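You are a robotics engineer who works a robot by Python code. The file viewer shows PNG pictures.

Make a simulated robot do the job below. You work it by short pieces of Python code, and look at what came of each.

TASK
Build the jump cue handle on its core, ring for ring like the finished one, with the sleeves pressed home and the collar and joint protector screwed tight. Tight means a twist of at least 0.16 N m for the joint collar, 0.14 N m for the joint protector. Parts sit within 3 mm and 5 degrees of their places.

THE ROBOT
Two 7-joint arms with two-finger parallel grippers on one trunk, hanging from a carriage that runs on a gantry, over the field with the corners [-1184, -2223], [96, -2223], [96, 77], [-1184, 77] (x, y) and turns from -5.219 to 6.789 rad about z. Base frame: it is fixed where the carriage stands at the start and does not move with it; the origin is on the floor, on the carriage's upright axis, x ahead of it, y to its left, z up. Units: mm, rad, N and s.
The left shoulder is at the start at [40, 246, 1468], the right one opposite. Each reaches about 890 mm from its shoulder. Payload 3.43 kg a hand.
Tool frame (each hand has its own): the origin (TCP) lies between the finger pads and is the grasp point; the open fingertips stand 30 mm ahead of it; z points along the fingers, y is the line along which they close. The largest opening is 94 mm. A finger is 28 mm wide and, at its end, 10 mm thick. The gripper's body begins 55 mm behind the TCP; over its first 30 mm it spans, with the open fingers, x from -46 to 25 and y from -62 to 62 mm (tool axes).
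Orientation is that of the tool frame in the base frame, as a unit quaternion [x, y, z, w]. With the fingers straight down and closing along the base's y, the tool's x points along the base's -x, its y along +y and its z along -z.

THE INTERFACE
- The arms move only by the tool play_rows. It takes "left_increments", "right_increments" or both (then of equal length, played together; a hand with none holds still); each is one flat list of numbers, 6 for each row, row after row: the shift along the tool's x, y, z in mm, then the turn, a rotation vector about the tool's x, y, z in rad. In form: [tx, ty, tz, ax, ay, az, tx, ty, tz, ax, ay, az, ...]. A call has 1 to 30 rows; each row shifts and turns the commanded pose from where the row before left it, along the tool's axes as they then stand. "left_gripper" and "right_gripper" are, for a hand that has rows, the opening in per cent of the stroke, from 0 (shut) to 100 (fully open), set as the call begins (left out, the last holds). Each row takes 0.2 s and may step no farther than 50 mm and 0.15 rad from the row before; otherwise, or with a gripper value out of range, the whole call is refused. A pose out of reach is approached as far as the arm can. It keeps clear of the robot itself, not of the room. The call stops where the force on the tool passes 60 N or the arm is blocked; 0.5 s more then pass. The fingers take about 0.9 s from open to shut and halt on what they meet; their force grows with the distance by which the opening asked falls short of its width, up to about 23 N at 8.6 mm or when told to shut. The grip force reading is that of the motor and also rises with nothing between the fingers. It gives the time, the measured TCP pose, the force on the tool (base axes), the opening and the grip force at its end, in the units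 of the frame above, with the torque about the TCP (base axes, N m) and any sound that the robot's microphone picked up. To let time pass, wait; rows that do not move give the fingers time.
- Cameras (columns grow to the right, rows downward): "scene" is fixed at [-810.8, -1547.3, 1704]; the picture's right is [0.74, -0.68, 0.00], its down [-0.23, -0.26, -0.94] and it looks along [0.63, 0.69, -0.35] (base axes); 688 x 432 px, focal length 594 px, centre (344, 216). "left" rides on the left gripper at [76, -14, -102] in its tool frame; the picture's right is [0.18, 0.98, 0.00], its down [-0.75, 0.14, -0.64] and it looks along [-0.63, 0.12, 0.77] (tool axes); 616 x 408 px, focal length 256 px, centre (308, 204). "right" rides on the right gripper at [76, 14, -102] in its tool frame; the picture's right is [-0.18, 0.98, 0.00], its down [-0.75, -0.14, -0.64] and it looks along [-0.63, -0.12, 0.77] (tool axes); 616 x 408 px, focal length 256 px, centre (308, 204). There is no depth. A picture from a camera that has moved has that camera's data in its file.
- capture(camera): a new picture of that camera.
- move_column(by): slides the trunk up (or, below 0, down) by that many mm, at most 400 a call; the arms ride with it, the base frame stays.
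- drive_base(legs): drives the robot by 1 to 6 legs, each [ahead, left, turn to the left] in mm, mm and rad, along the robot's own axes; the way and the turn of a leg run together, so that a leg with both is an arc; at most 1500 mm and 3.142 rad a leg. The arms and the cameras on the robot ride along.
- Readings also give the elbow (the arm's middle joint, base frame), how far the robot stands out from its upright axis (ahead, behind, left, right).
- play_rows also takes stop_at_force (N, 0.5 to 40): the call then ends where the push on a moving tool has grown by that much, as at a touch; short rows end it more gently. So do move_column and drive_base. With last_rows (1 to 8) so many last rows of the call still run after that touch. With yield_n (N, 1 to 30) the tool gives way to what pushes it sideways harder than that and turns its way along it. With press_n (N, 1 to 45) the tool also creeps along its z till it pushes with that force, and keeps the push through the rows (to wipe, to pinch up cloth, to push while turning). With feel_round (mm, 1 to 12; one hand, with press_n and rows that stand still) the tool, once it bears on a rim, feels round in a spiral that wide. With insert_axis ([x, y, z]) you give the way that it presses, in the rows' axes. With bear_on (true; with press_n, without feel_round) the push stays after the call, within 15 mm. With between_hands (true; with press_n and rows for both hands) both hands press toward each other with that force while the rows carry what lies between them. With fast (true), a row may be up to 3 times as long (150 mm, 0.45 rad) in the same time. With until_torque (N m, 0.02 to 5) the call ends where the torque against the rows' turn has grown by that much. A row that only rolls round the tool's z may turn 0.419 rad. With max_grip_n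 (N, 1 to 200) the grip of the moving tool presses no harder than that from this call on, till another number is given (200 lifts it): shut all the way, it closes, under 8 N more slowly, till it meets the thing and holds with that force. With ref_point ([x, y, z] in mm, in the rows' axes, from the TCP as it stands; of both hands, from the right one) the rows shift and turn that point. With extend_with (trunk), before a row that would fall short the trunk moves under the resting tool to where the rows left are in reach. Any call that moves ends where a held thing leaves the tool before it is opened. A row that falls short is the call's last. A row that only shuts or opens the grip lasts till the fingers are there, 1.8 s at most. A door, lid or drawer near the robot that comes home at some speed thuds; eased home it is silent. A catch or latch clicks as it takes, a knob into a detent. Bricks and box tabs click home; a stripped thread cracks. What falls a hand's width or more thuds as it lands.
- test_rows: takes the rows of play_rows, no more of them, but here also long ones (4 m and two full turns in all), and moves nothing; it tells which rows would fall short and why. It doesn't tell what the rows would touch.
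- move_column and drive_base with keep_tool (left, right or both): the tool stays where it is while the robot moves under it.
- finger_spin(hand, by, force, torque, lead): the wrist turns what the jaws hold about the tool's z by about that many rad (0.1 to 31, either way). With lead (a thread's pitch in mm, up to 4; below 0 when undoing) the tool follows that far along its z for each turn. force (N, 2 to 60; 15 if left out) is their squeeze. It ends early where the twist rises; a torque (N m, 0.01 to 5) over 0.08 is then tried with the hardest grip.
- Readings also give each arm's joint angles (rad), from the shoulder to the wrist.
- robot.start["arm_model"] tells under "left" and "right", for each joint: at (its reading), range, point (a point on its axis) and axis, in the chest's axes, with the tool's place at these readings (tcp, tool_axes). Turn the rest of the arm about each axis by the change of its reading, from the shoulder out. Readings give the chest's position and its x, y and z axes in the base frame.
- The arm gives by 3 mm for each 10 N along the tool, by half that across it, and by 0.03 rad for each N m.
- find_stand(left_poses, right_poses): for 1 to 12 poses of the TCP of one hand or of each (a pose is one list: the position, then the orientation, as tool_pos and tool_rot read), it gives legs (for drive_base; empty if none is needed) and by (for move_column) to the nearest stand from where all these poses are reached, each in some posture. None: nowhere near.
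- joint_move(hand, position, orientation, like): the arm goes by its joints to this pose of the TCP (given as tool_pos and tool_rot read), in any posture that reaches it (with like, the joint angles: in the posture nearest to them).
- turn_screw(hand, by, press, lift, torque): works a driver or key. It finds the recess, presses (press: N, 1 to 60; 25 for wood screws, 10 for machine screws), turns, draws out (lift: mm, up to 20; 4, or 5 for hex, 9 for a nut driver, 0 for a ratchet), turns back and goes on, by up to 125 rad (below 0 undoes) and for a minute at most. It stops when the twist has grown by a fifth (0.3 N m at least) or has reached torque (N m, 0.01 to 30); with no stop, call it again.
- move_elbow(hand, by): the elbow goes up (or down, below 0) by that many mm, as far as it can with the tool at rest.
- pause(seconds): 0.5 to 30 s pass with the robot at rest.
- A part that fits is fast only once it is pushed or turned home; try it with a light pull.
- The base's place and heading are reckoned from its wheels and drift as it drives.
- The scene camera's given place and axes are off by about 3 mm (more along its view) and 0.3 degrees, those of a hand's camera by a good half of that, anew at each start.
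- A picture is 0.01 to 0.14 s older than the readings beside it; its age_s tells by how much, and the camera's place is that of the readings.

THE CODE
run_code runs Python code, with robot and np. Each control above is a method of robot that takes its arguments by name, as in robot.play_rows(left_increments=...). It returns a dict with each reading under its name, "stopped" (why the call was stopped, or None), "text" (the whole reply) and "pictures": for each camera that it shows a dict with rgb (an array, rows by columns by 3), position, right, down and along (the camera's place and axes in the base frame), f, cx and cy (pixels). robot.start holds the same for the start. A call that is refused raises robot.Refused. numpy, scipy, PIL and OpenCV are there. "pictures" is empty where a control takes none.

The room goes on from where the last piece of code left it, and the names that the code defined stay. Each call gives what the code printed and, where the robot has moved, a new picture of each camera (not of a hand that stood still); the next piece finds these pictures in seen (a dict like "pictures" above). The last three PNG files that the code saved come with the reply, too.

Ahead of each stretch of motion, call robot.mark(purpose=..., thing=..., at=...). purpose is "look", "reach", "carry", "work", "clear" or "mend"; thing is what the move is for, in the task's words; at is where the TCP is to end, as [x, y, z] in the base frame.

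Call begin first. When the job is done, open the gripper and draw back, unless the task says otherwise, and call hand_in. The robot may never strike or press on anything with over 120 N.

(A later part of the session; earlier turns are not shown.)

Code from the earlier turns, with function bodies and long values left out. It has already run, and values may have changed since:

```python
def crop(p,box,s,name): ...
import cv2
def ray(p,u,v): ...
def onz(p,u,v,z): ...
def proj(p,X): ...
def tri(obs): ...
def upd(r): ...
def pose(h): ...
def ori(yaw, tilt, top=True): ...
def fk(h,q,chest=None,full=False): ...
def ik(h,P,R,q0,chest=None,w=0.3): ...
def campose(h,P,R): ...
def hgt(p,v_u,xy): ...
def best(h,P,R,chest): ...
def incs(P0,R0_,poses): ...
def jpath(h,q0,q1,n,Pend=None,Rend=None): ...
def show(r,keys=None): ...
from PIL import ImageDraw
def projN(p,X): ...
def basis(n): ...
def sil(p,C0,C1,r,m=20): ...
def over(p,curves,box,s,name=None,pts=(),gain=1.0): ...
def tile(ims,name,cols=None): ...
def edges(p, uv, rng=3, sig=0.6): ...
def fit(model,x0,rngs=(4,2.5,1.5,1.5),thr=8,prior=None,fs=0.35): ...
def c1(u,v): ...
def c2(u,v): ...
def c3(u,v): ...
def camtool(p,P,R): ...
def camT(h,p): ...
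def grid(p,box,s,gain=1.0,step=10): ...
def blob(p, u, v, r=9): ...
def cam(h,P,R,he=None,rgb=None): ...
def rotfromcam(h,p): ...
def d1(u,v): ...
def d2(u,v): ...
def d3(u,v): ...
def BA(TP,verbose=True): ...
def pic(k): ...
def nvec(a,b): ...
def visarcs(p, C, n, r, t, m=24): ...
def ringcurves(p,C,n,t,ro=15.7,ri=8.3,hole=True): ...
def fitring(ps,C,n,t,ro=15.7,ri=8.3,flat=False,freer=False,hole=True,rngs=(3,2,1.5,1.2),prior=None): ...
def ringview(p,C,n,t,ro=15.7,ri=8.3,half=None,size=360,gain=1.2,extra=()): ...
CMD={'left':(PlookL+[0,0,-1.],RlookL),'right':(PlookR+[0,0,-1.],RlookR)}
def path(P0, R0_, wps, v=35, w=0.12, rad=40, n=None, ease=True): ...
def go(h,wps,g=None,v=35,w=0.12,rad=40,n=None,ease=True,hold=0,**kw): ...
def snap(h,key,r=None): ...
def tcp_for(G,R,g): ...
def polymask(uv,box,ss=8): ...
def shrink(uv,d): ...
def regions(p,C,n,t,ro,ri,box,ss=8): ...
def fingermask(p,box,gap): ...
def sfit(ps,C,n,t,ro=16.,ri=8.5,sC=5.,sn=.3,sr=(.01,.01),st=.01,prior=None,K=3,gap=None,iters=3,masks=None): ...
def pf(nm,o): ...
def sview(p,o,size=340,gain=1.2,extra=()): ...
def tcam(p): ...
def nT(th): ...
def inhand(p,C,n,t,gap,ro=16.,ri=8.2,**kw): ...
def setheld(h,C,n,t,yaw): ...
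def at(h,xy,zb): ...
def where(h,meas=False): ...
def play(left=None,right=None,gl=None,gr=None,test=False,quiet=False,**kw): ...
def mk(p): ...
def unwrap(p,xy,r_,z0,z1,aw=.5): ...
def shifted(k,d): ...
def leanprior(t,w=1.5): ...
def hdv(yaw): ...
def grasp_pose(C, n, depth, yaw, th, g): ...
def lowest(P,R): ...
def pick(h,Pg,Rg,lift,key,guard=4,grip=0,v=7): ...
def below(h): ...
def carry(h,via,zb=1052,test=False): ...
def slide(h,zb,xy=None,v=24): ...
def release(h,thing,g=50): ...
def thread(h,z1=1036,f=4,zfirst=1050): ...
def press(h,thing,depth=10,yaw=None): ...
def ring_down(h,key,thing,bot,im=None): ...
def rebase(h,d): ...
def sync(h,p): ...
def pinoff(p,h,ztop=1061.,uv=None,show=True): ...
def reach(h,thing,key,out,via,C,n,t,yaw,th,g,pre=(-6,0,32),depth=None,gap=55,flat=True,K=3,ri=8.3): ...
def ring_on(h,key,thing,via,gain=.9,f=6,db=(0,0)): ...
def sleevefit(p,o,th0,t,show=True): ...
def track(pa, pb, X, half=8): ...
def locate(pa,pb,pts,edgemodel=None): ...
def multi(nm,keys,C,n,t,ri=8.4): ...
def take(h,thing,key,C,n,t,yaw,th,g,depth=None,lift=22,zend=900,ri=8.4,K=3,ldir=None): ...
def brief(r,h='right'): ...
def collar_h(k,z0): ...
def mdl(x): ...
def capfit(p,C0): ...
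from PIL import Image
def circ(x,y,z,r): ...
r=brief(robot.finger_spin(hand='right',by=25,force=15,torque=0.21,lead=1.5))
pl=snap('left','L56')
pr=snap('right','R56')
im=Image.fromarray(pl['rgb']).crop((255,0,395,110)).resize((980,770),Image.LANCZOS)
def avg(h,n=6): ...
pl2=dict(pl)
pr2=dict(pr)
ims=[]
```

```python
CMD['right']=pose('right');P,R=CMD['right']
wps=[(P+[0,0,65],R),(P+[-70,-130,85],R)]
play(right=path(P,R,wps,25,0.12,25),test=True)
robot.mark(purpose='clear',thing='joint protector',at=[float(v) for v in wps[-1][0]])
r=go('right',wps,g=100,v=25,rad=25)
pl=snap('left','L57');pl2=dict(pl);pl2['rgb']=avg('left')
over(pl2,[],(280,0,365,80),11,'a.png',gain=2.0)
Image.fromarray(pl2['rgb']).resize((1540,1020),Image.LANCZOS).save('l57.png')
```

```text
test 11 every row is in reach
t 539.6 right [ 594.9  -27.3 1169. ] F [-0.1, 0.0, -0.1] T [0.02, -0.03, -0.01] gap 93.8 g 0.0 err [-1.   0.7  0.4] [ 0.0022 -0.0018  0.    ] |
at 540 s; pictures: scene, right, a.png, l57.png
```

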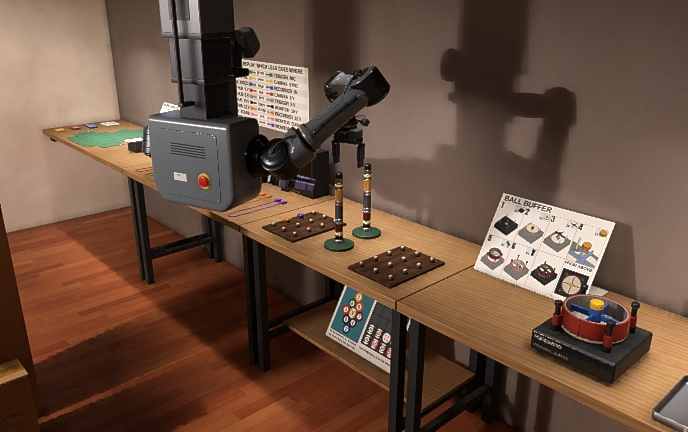

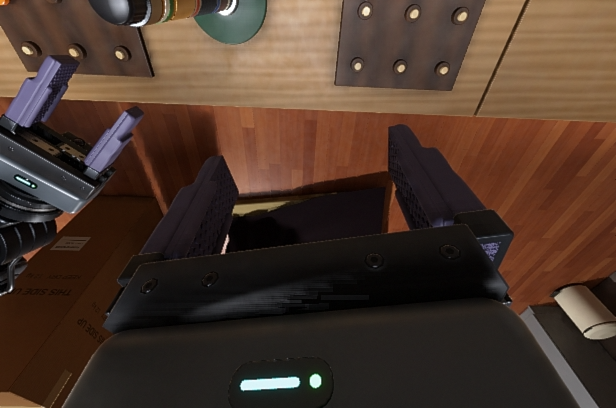

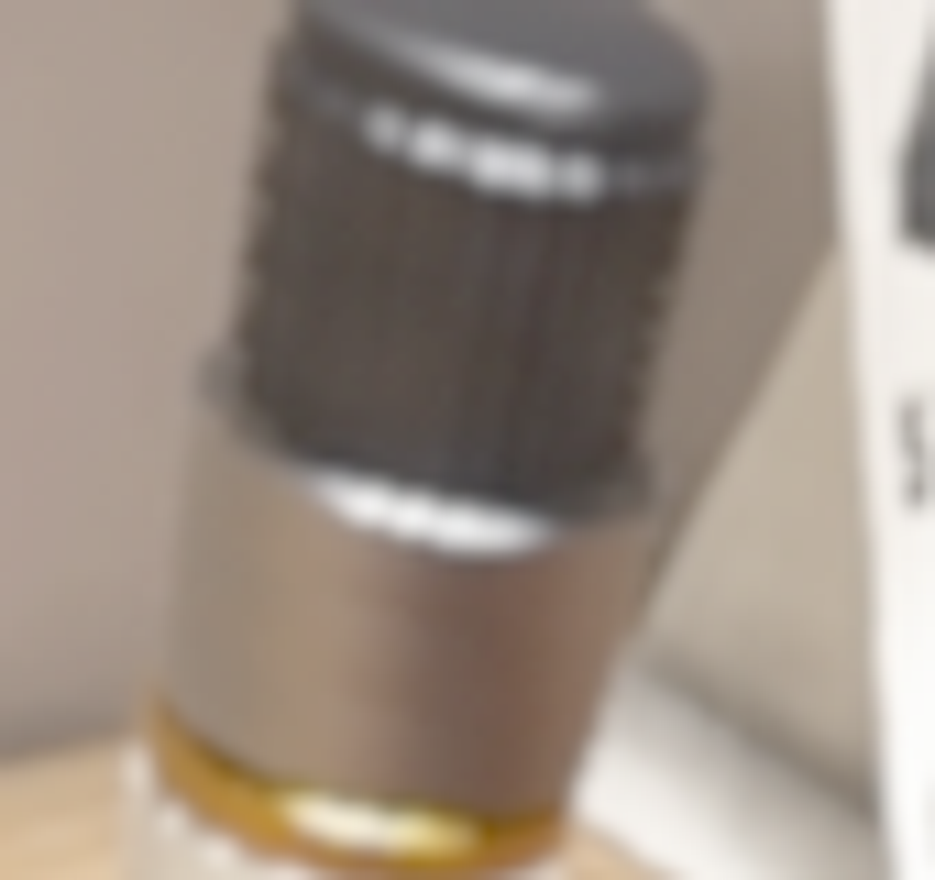

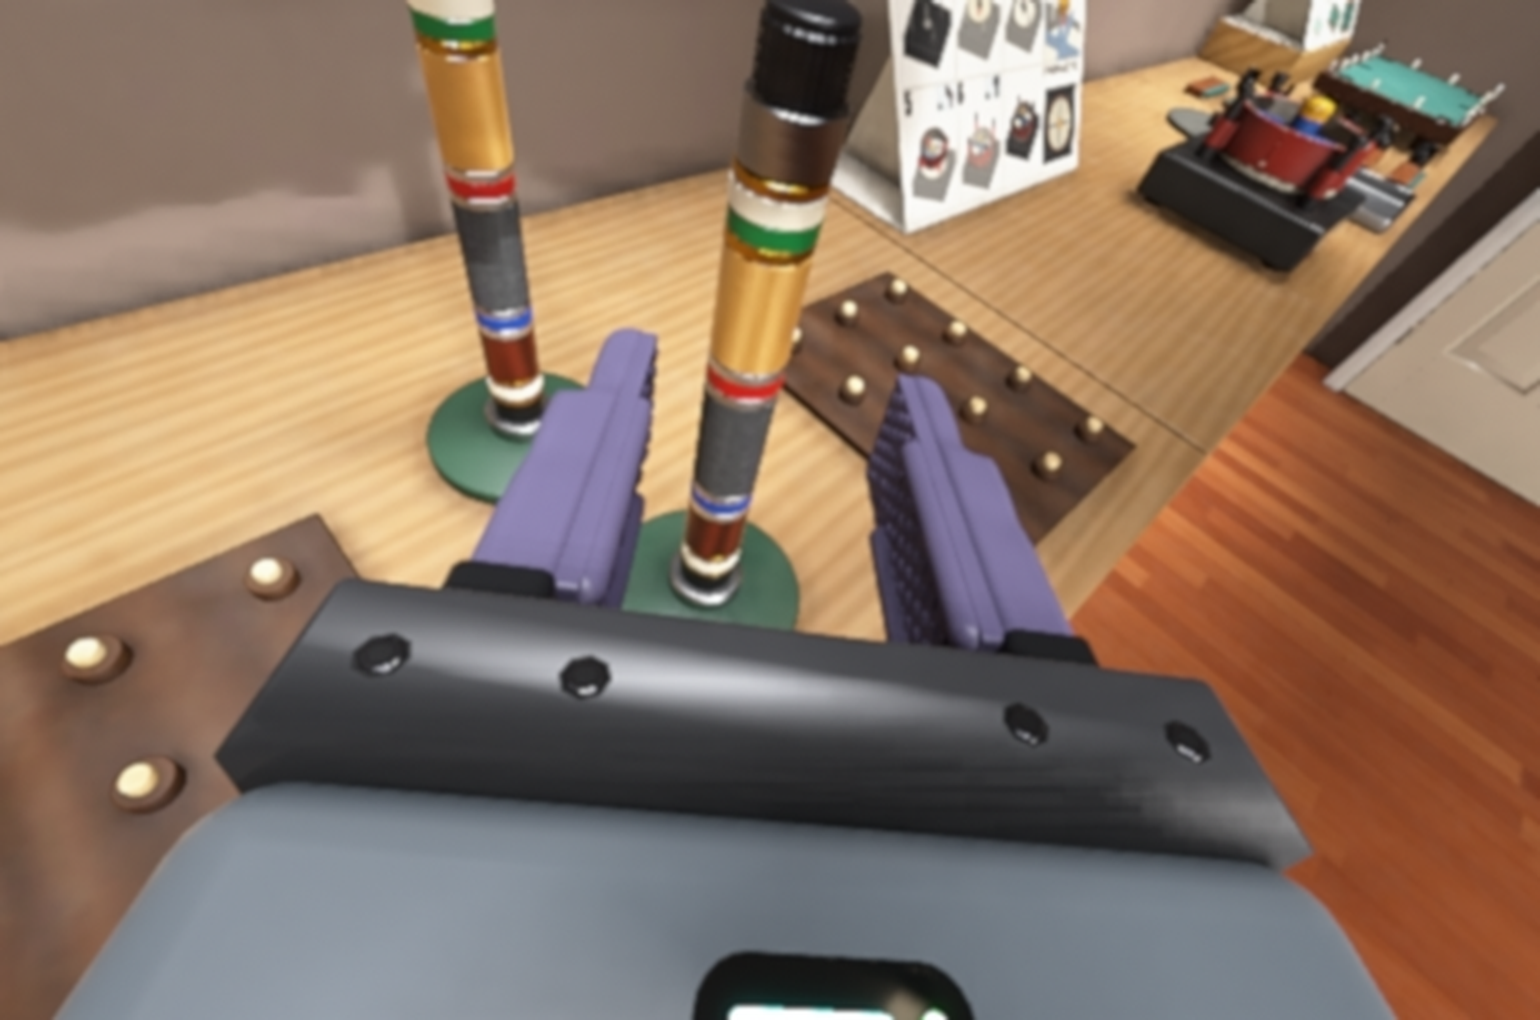

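```python
CMD['left']=pose('left');P,R=CMD['left']
zt=R.as_matrix()[:,2]
Pn=P-70*np.array([zt[0],zt[1],0])/np.hypot(zt[0],zt[1])+[0,0,20]
wps=[(Pn,ori(-42,86))]
t=play(left=path(P,R,wps,20,0.1,25),test=True)
if 'every row' in t:
    robot.mark(purpose='clear',thing='jump cue handle',at=[float(v) for v in Pn])
    r=go('left',wps,g=100,v=20,w=0.1)
    pl=snap('left','L58');pl2=dict(pl);pl2['rgb']=avg('left')
    Image.fromarray(pl2['rgb']).crop((140,0,420,280)).resize((1120,1120),Image.LANCZOS).save('l58.png')
    s=avg('scene')
    Image.fromarray(s).crop((300,150,410,262)).resize((990,1008),Image.LANCZOS).save('s58.png')
```

```text
test 6 every row is in reach
t 541.2 left [ 527.9  239.  1041.1] F [0.4, 0.7, -0.4] T [0.0, -0.02, -0.03] gap 93.5 g 0.0 err [ 0.  -0.7 -0.4] [ 0.0006 -0.0033 -0.0041] |
at 541 s; pictures: scene, left, l58.png, s58.png
```

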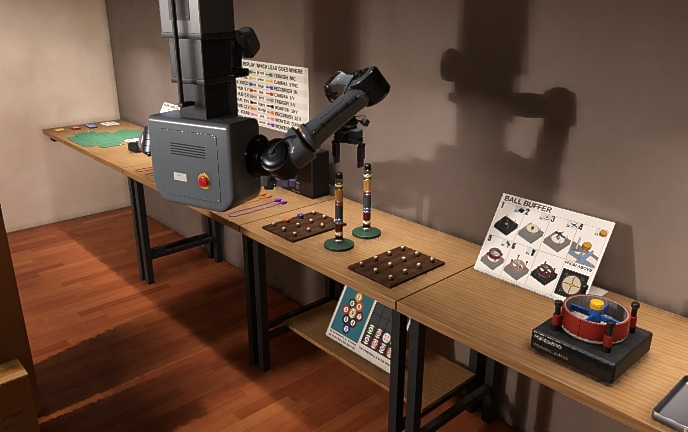

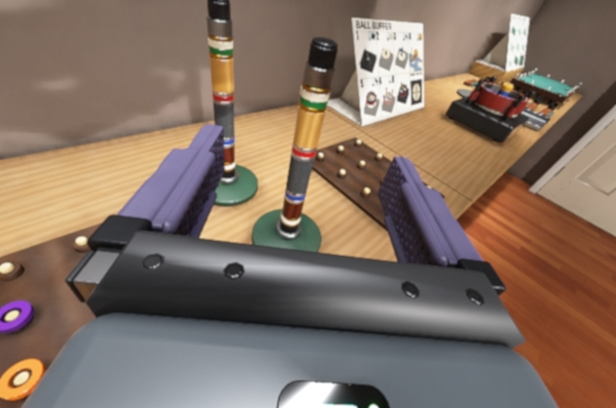

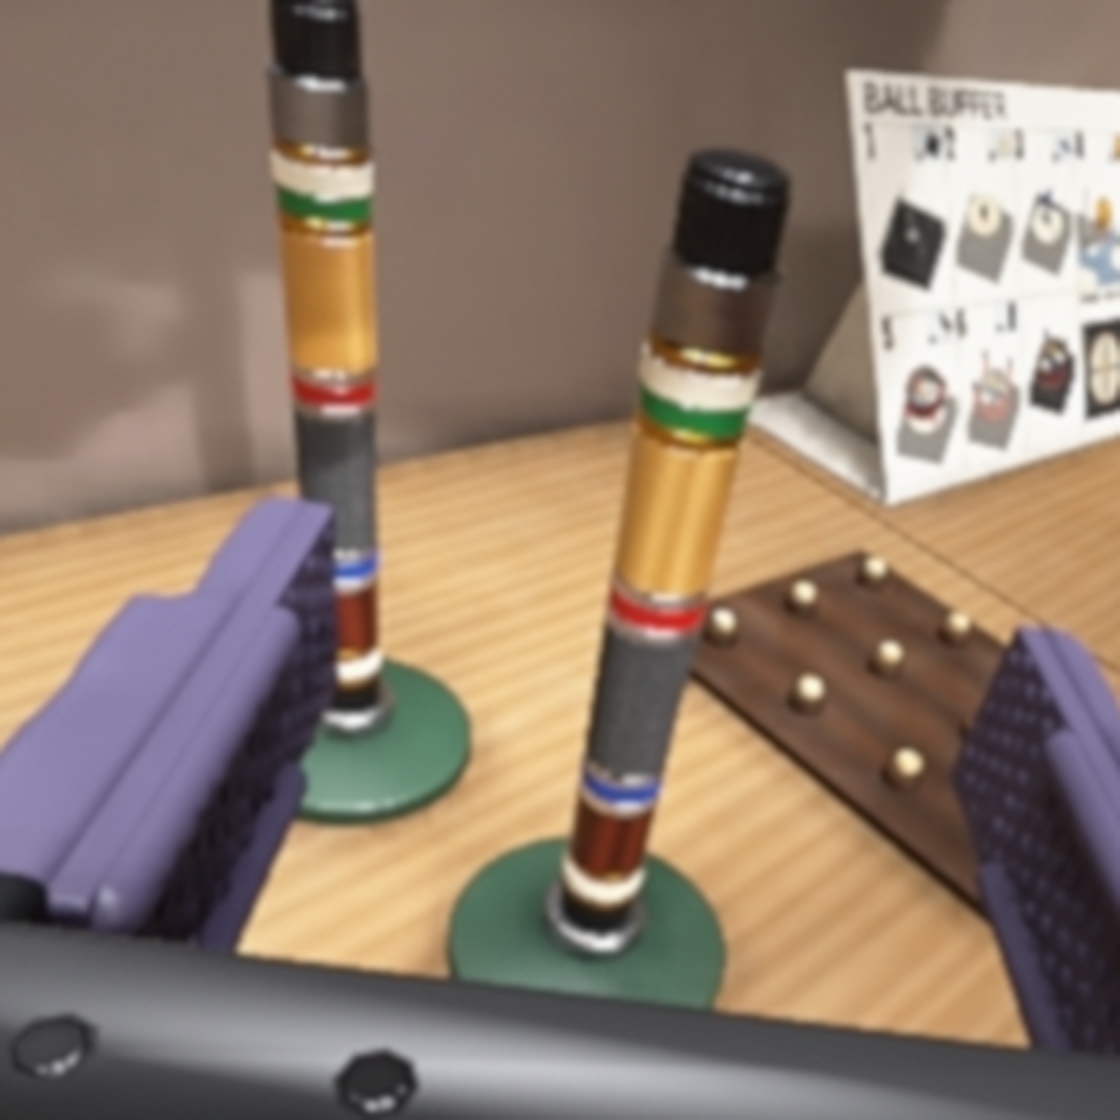

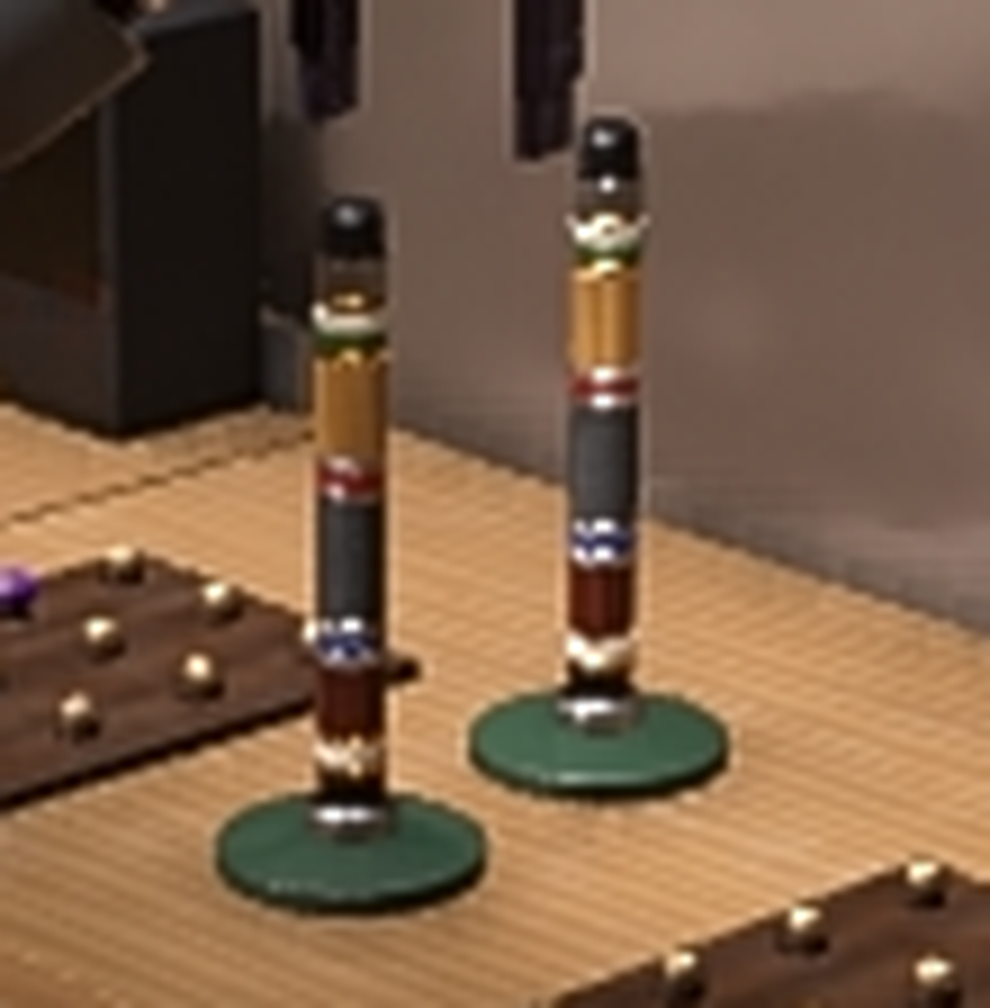

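```python
def strip(p,xy,r=15.5,z0=785,z1=1072,k=4):
    c=p['position'];a=np.arctan2(c[1]-xy[1],c[0]-xy[0]);zs=np.arange(z1,z0,-1/k);an=a+np.linspace(-0.9,0.9,110)
    A,Zs=np.meshgrid(an,zs);X=np.c_[xy[0]+r*np.cos(A.ravel()),xy[1]+r*np.sin(A.ravel()),Zs.ravel()]
    uv=(projN(p,X)-0.5).astype(np.float32).reshape(len(zs),len(an),2)
    return cv2.remap(p['rgb'],uv[...,0],uv[...,1],cv2.INTER_CUBIC)
a=strip(pl2,(666.5,102.1));b=strip(pl2,(841,121))
im=Image.fromarray(np.hstack([a,np.full((a.shape[0],60,3),255,np.uint8),b]));d=ImageDraw.Draw(im)
for z in range(790,1071,10):
    y=(1072-z)*4;d.line([(110,y),(118,y)],fill=0);d.line([(162,y),(170,y)],fill=0);d.text((126,y-5),str(z),fill=0)
im.save('cmp.png')
```

```text
at 541 s; pictures: cmp.png
```

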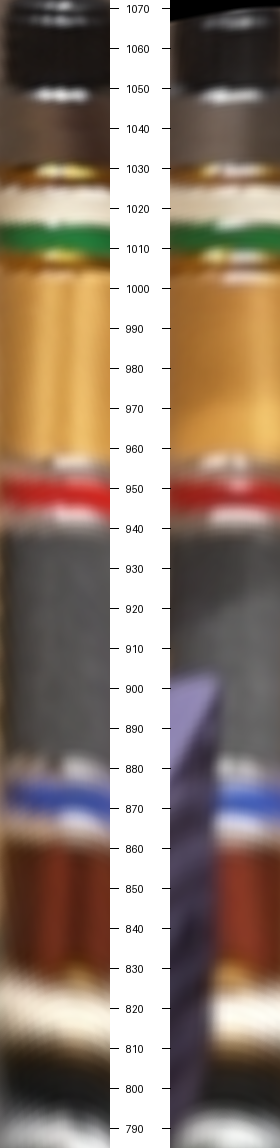

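Request:
hand_in()

```text
Handed in.
```

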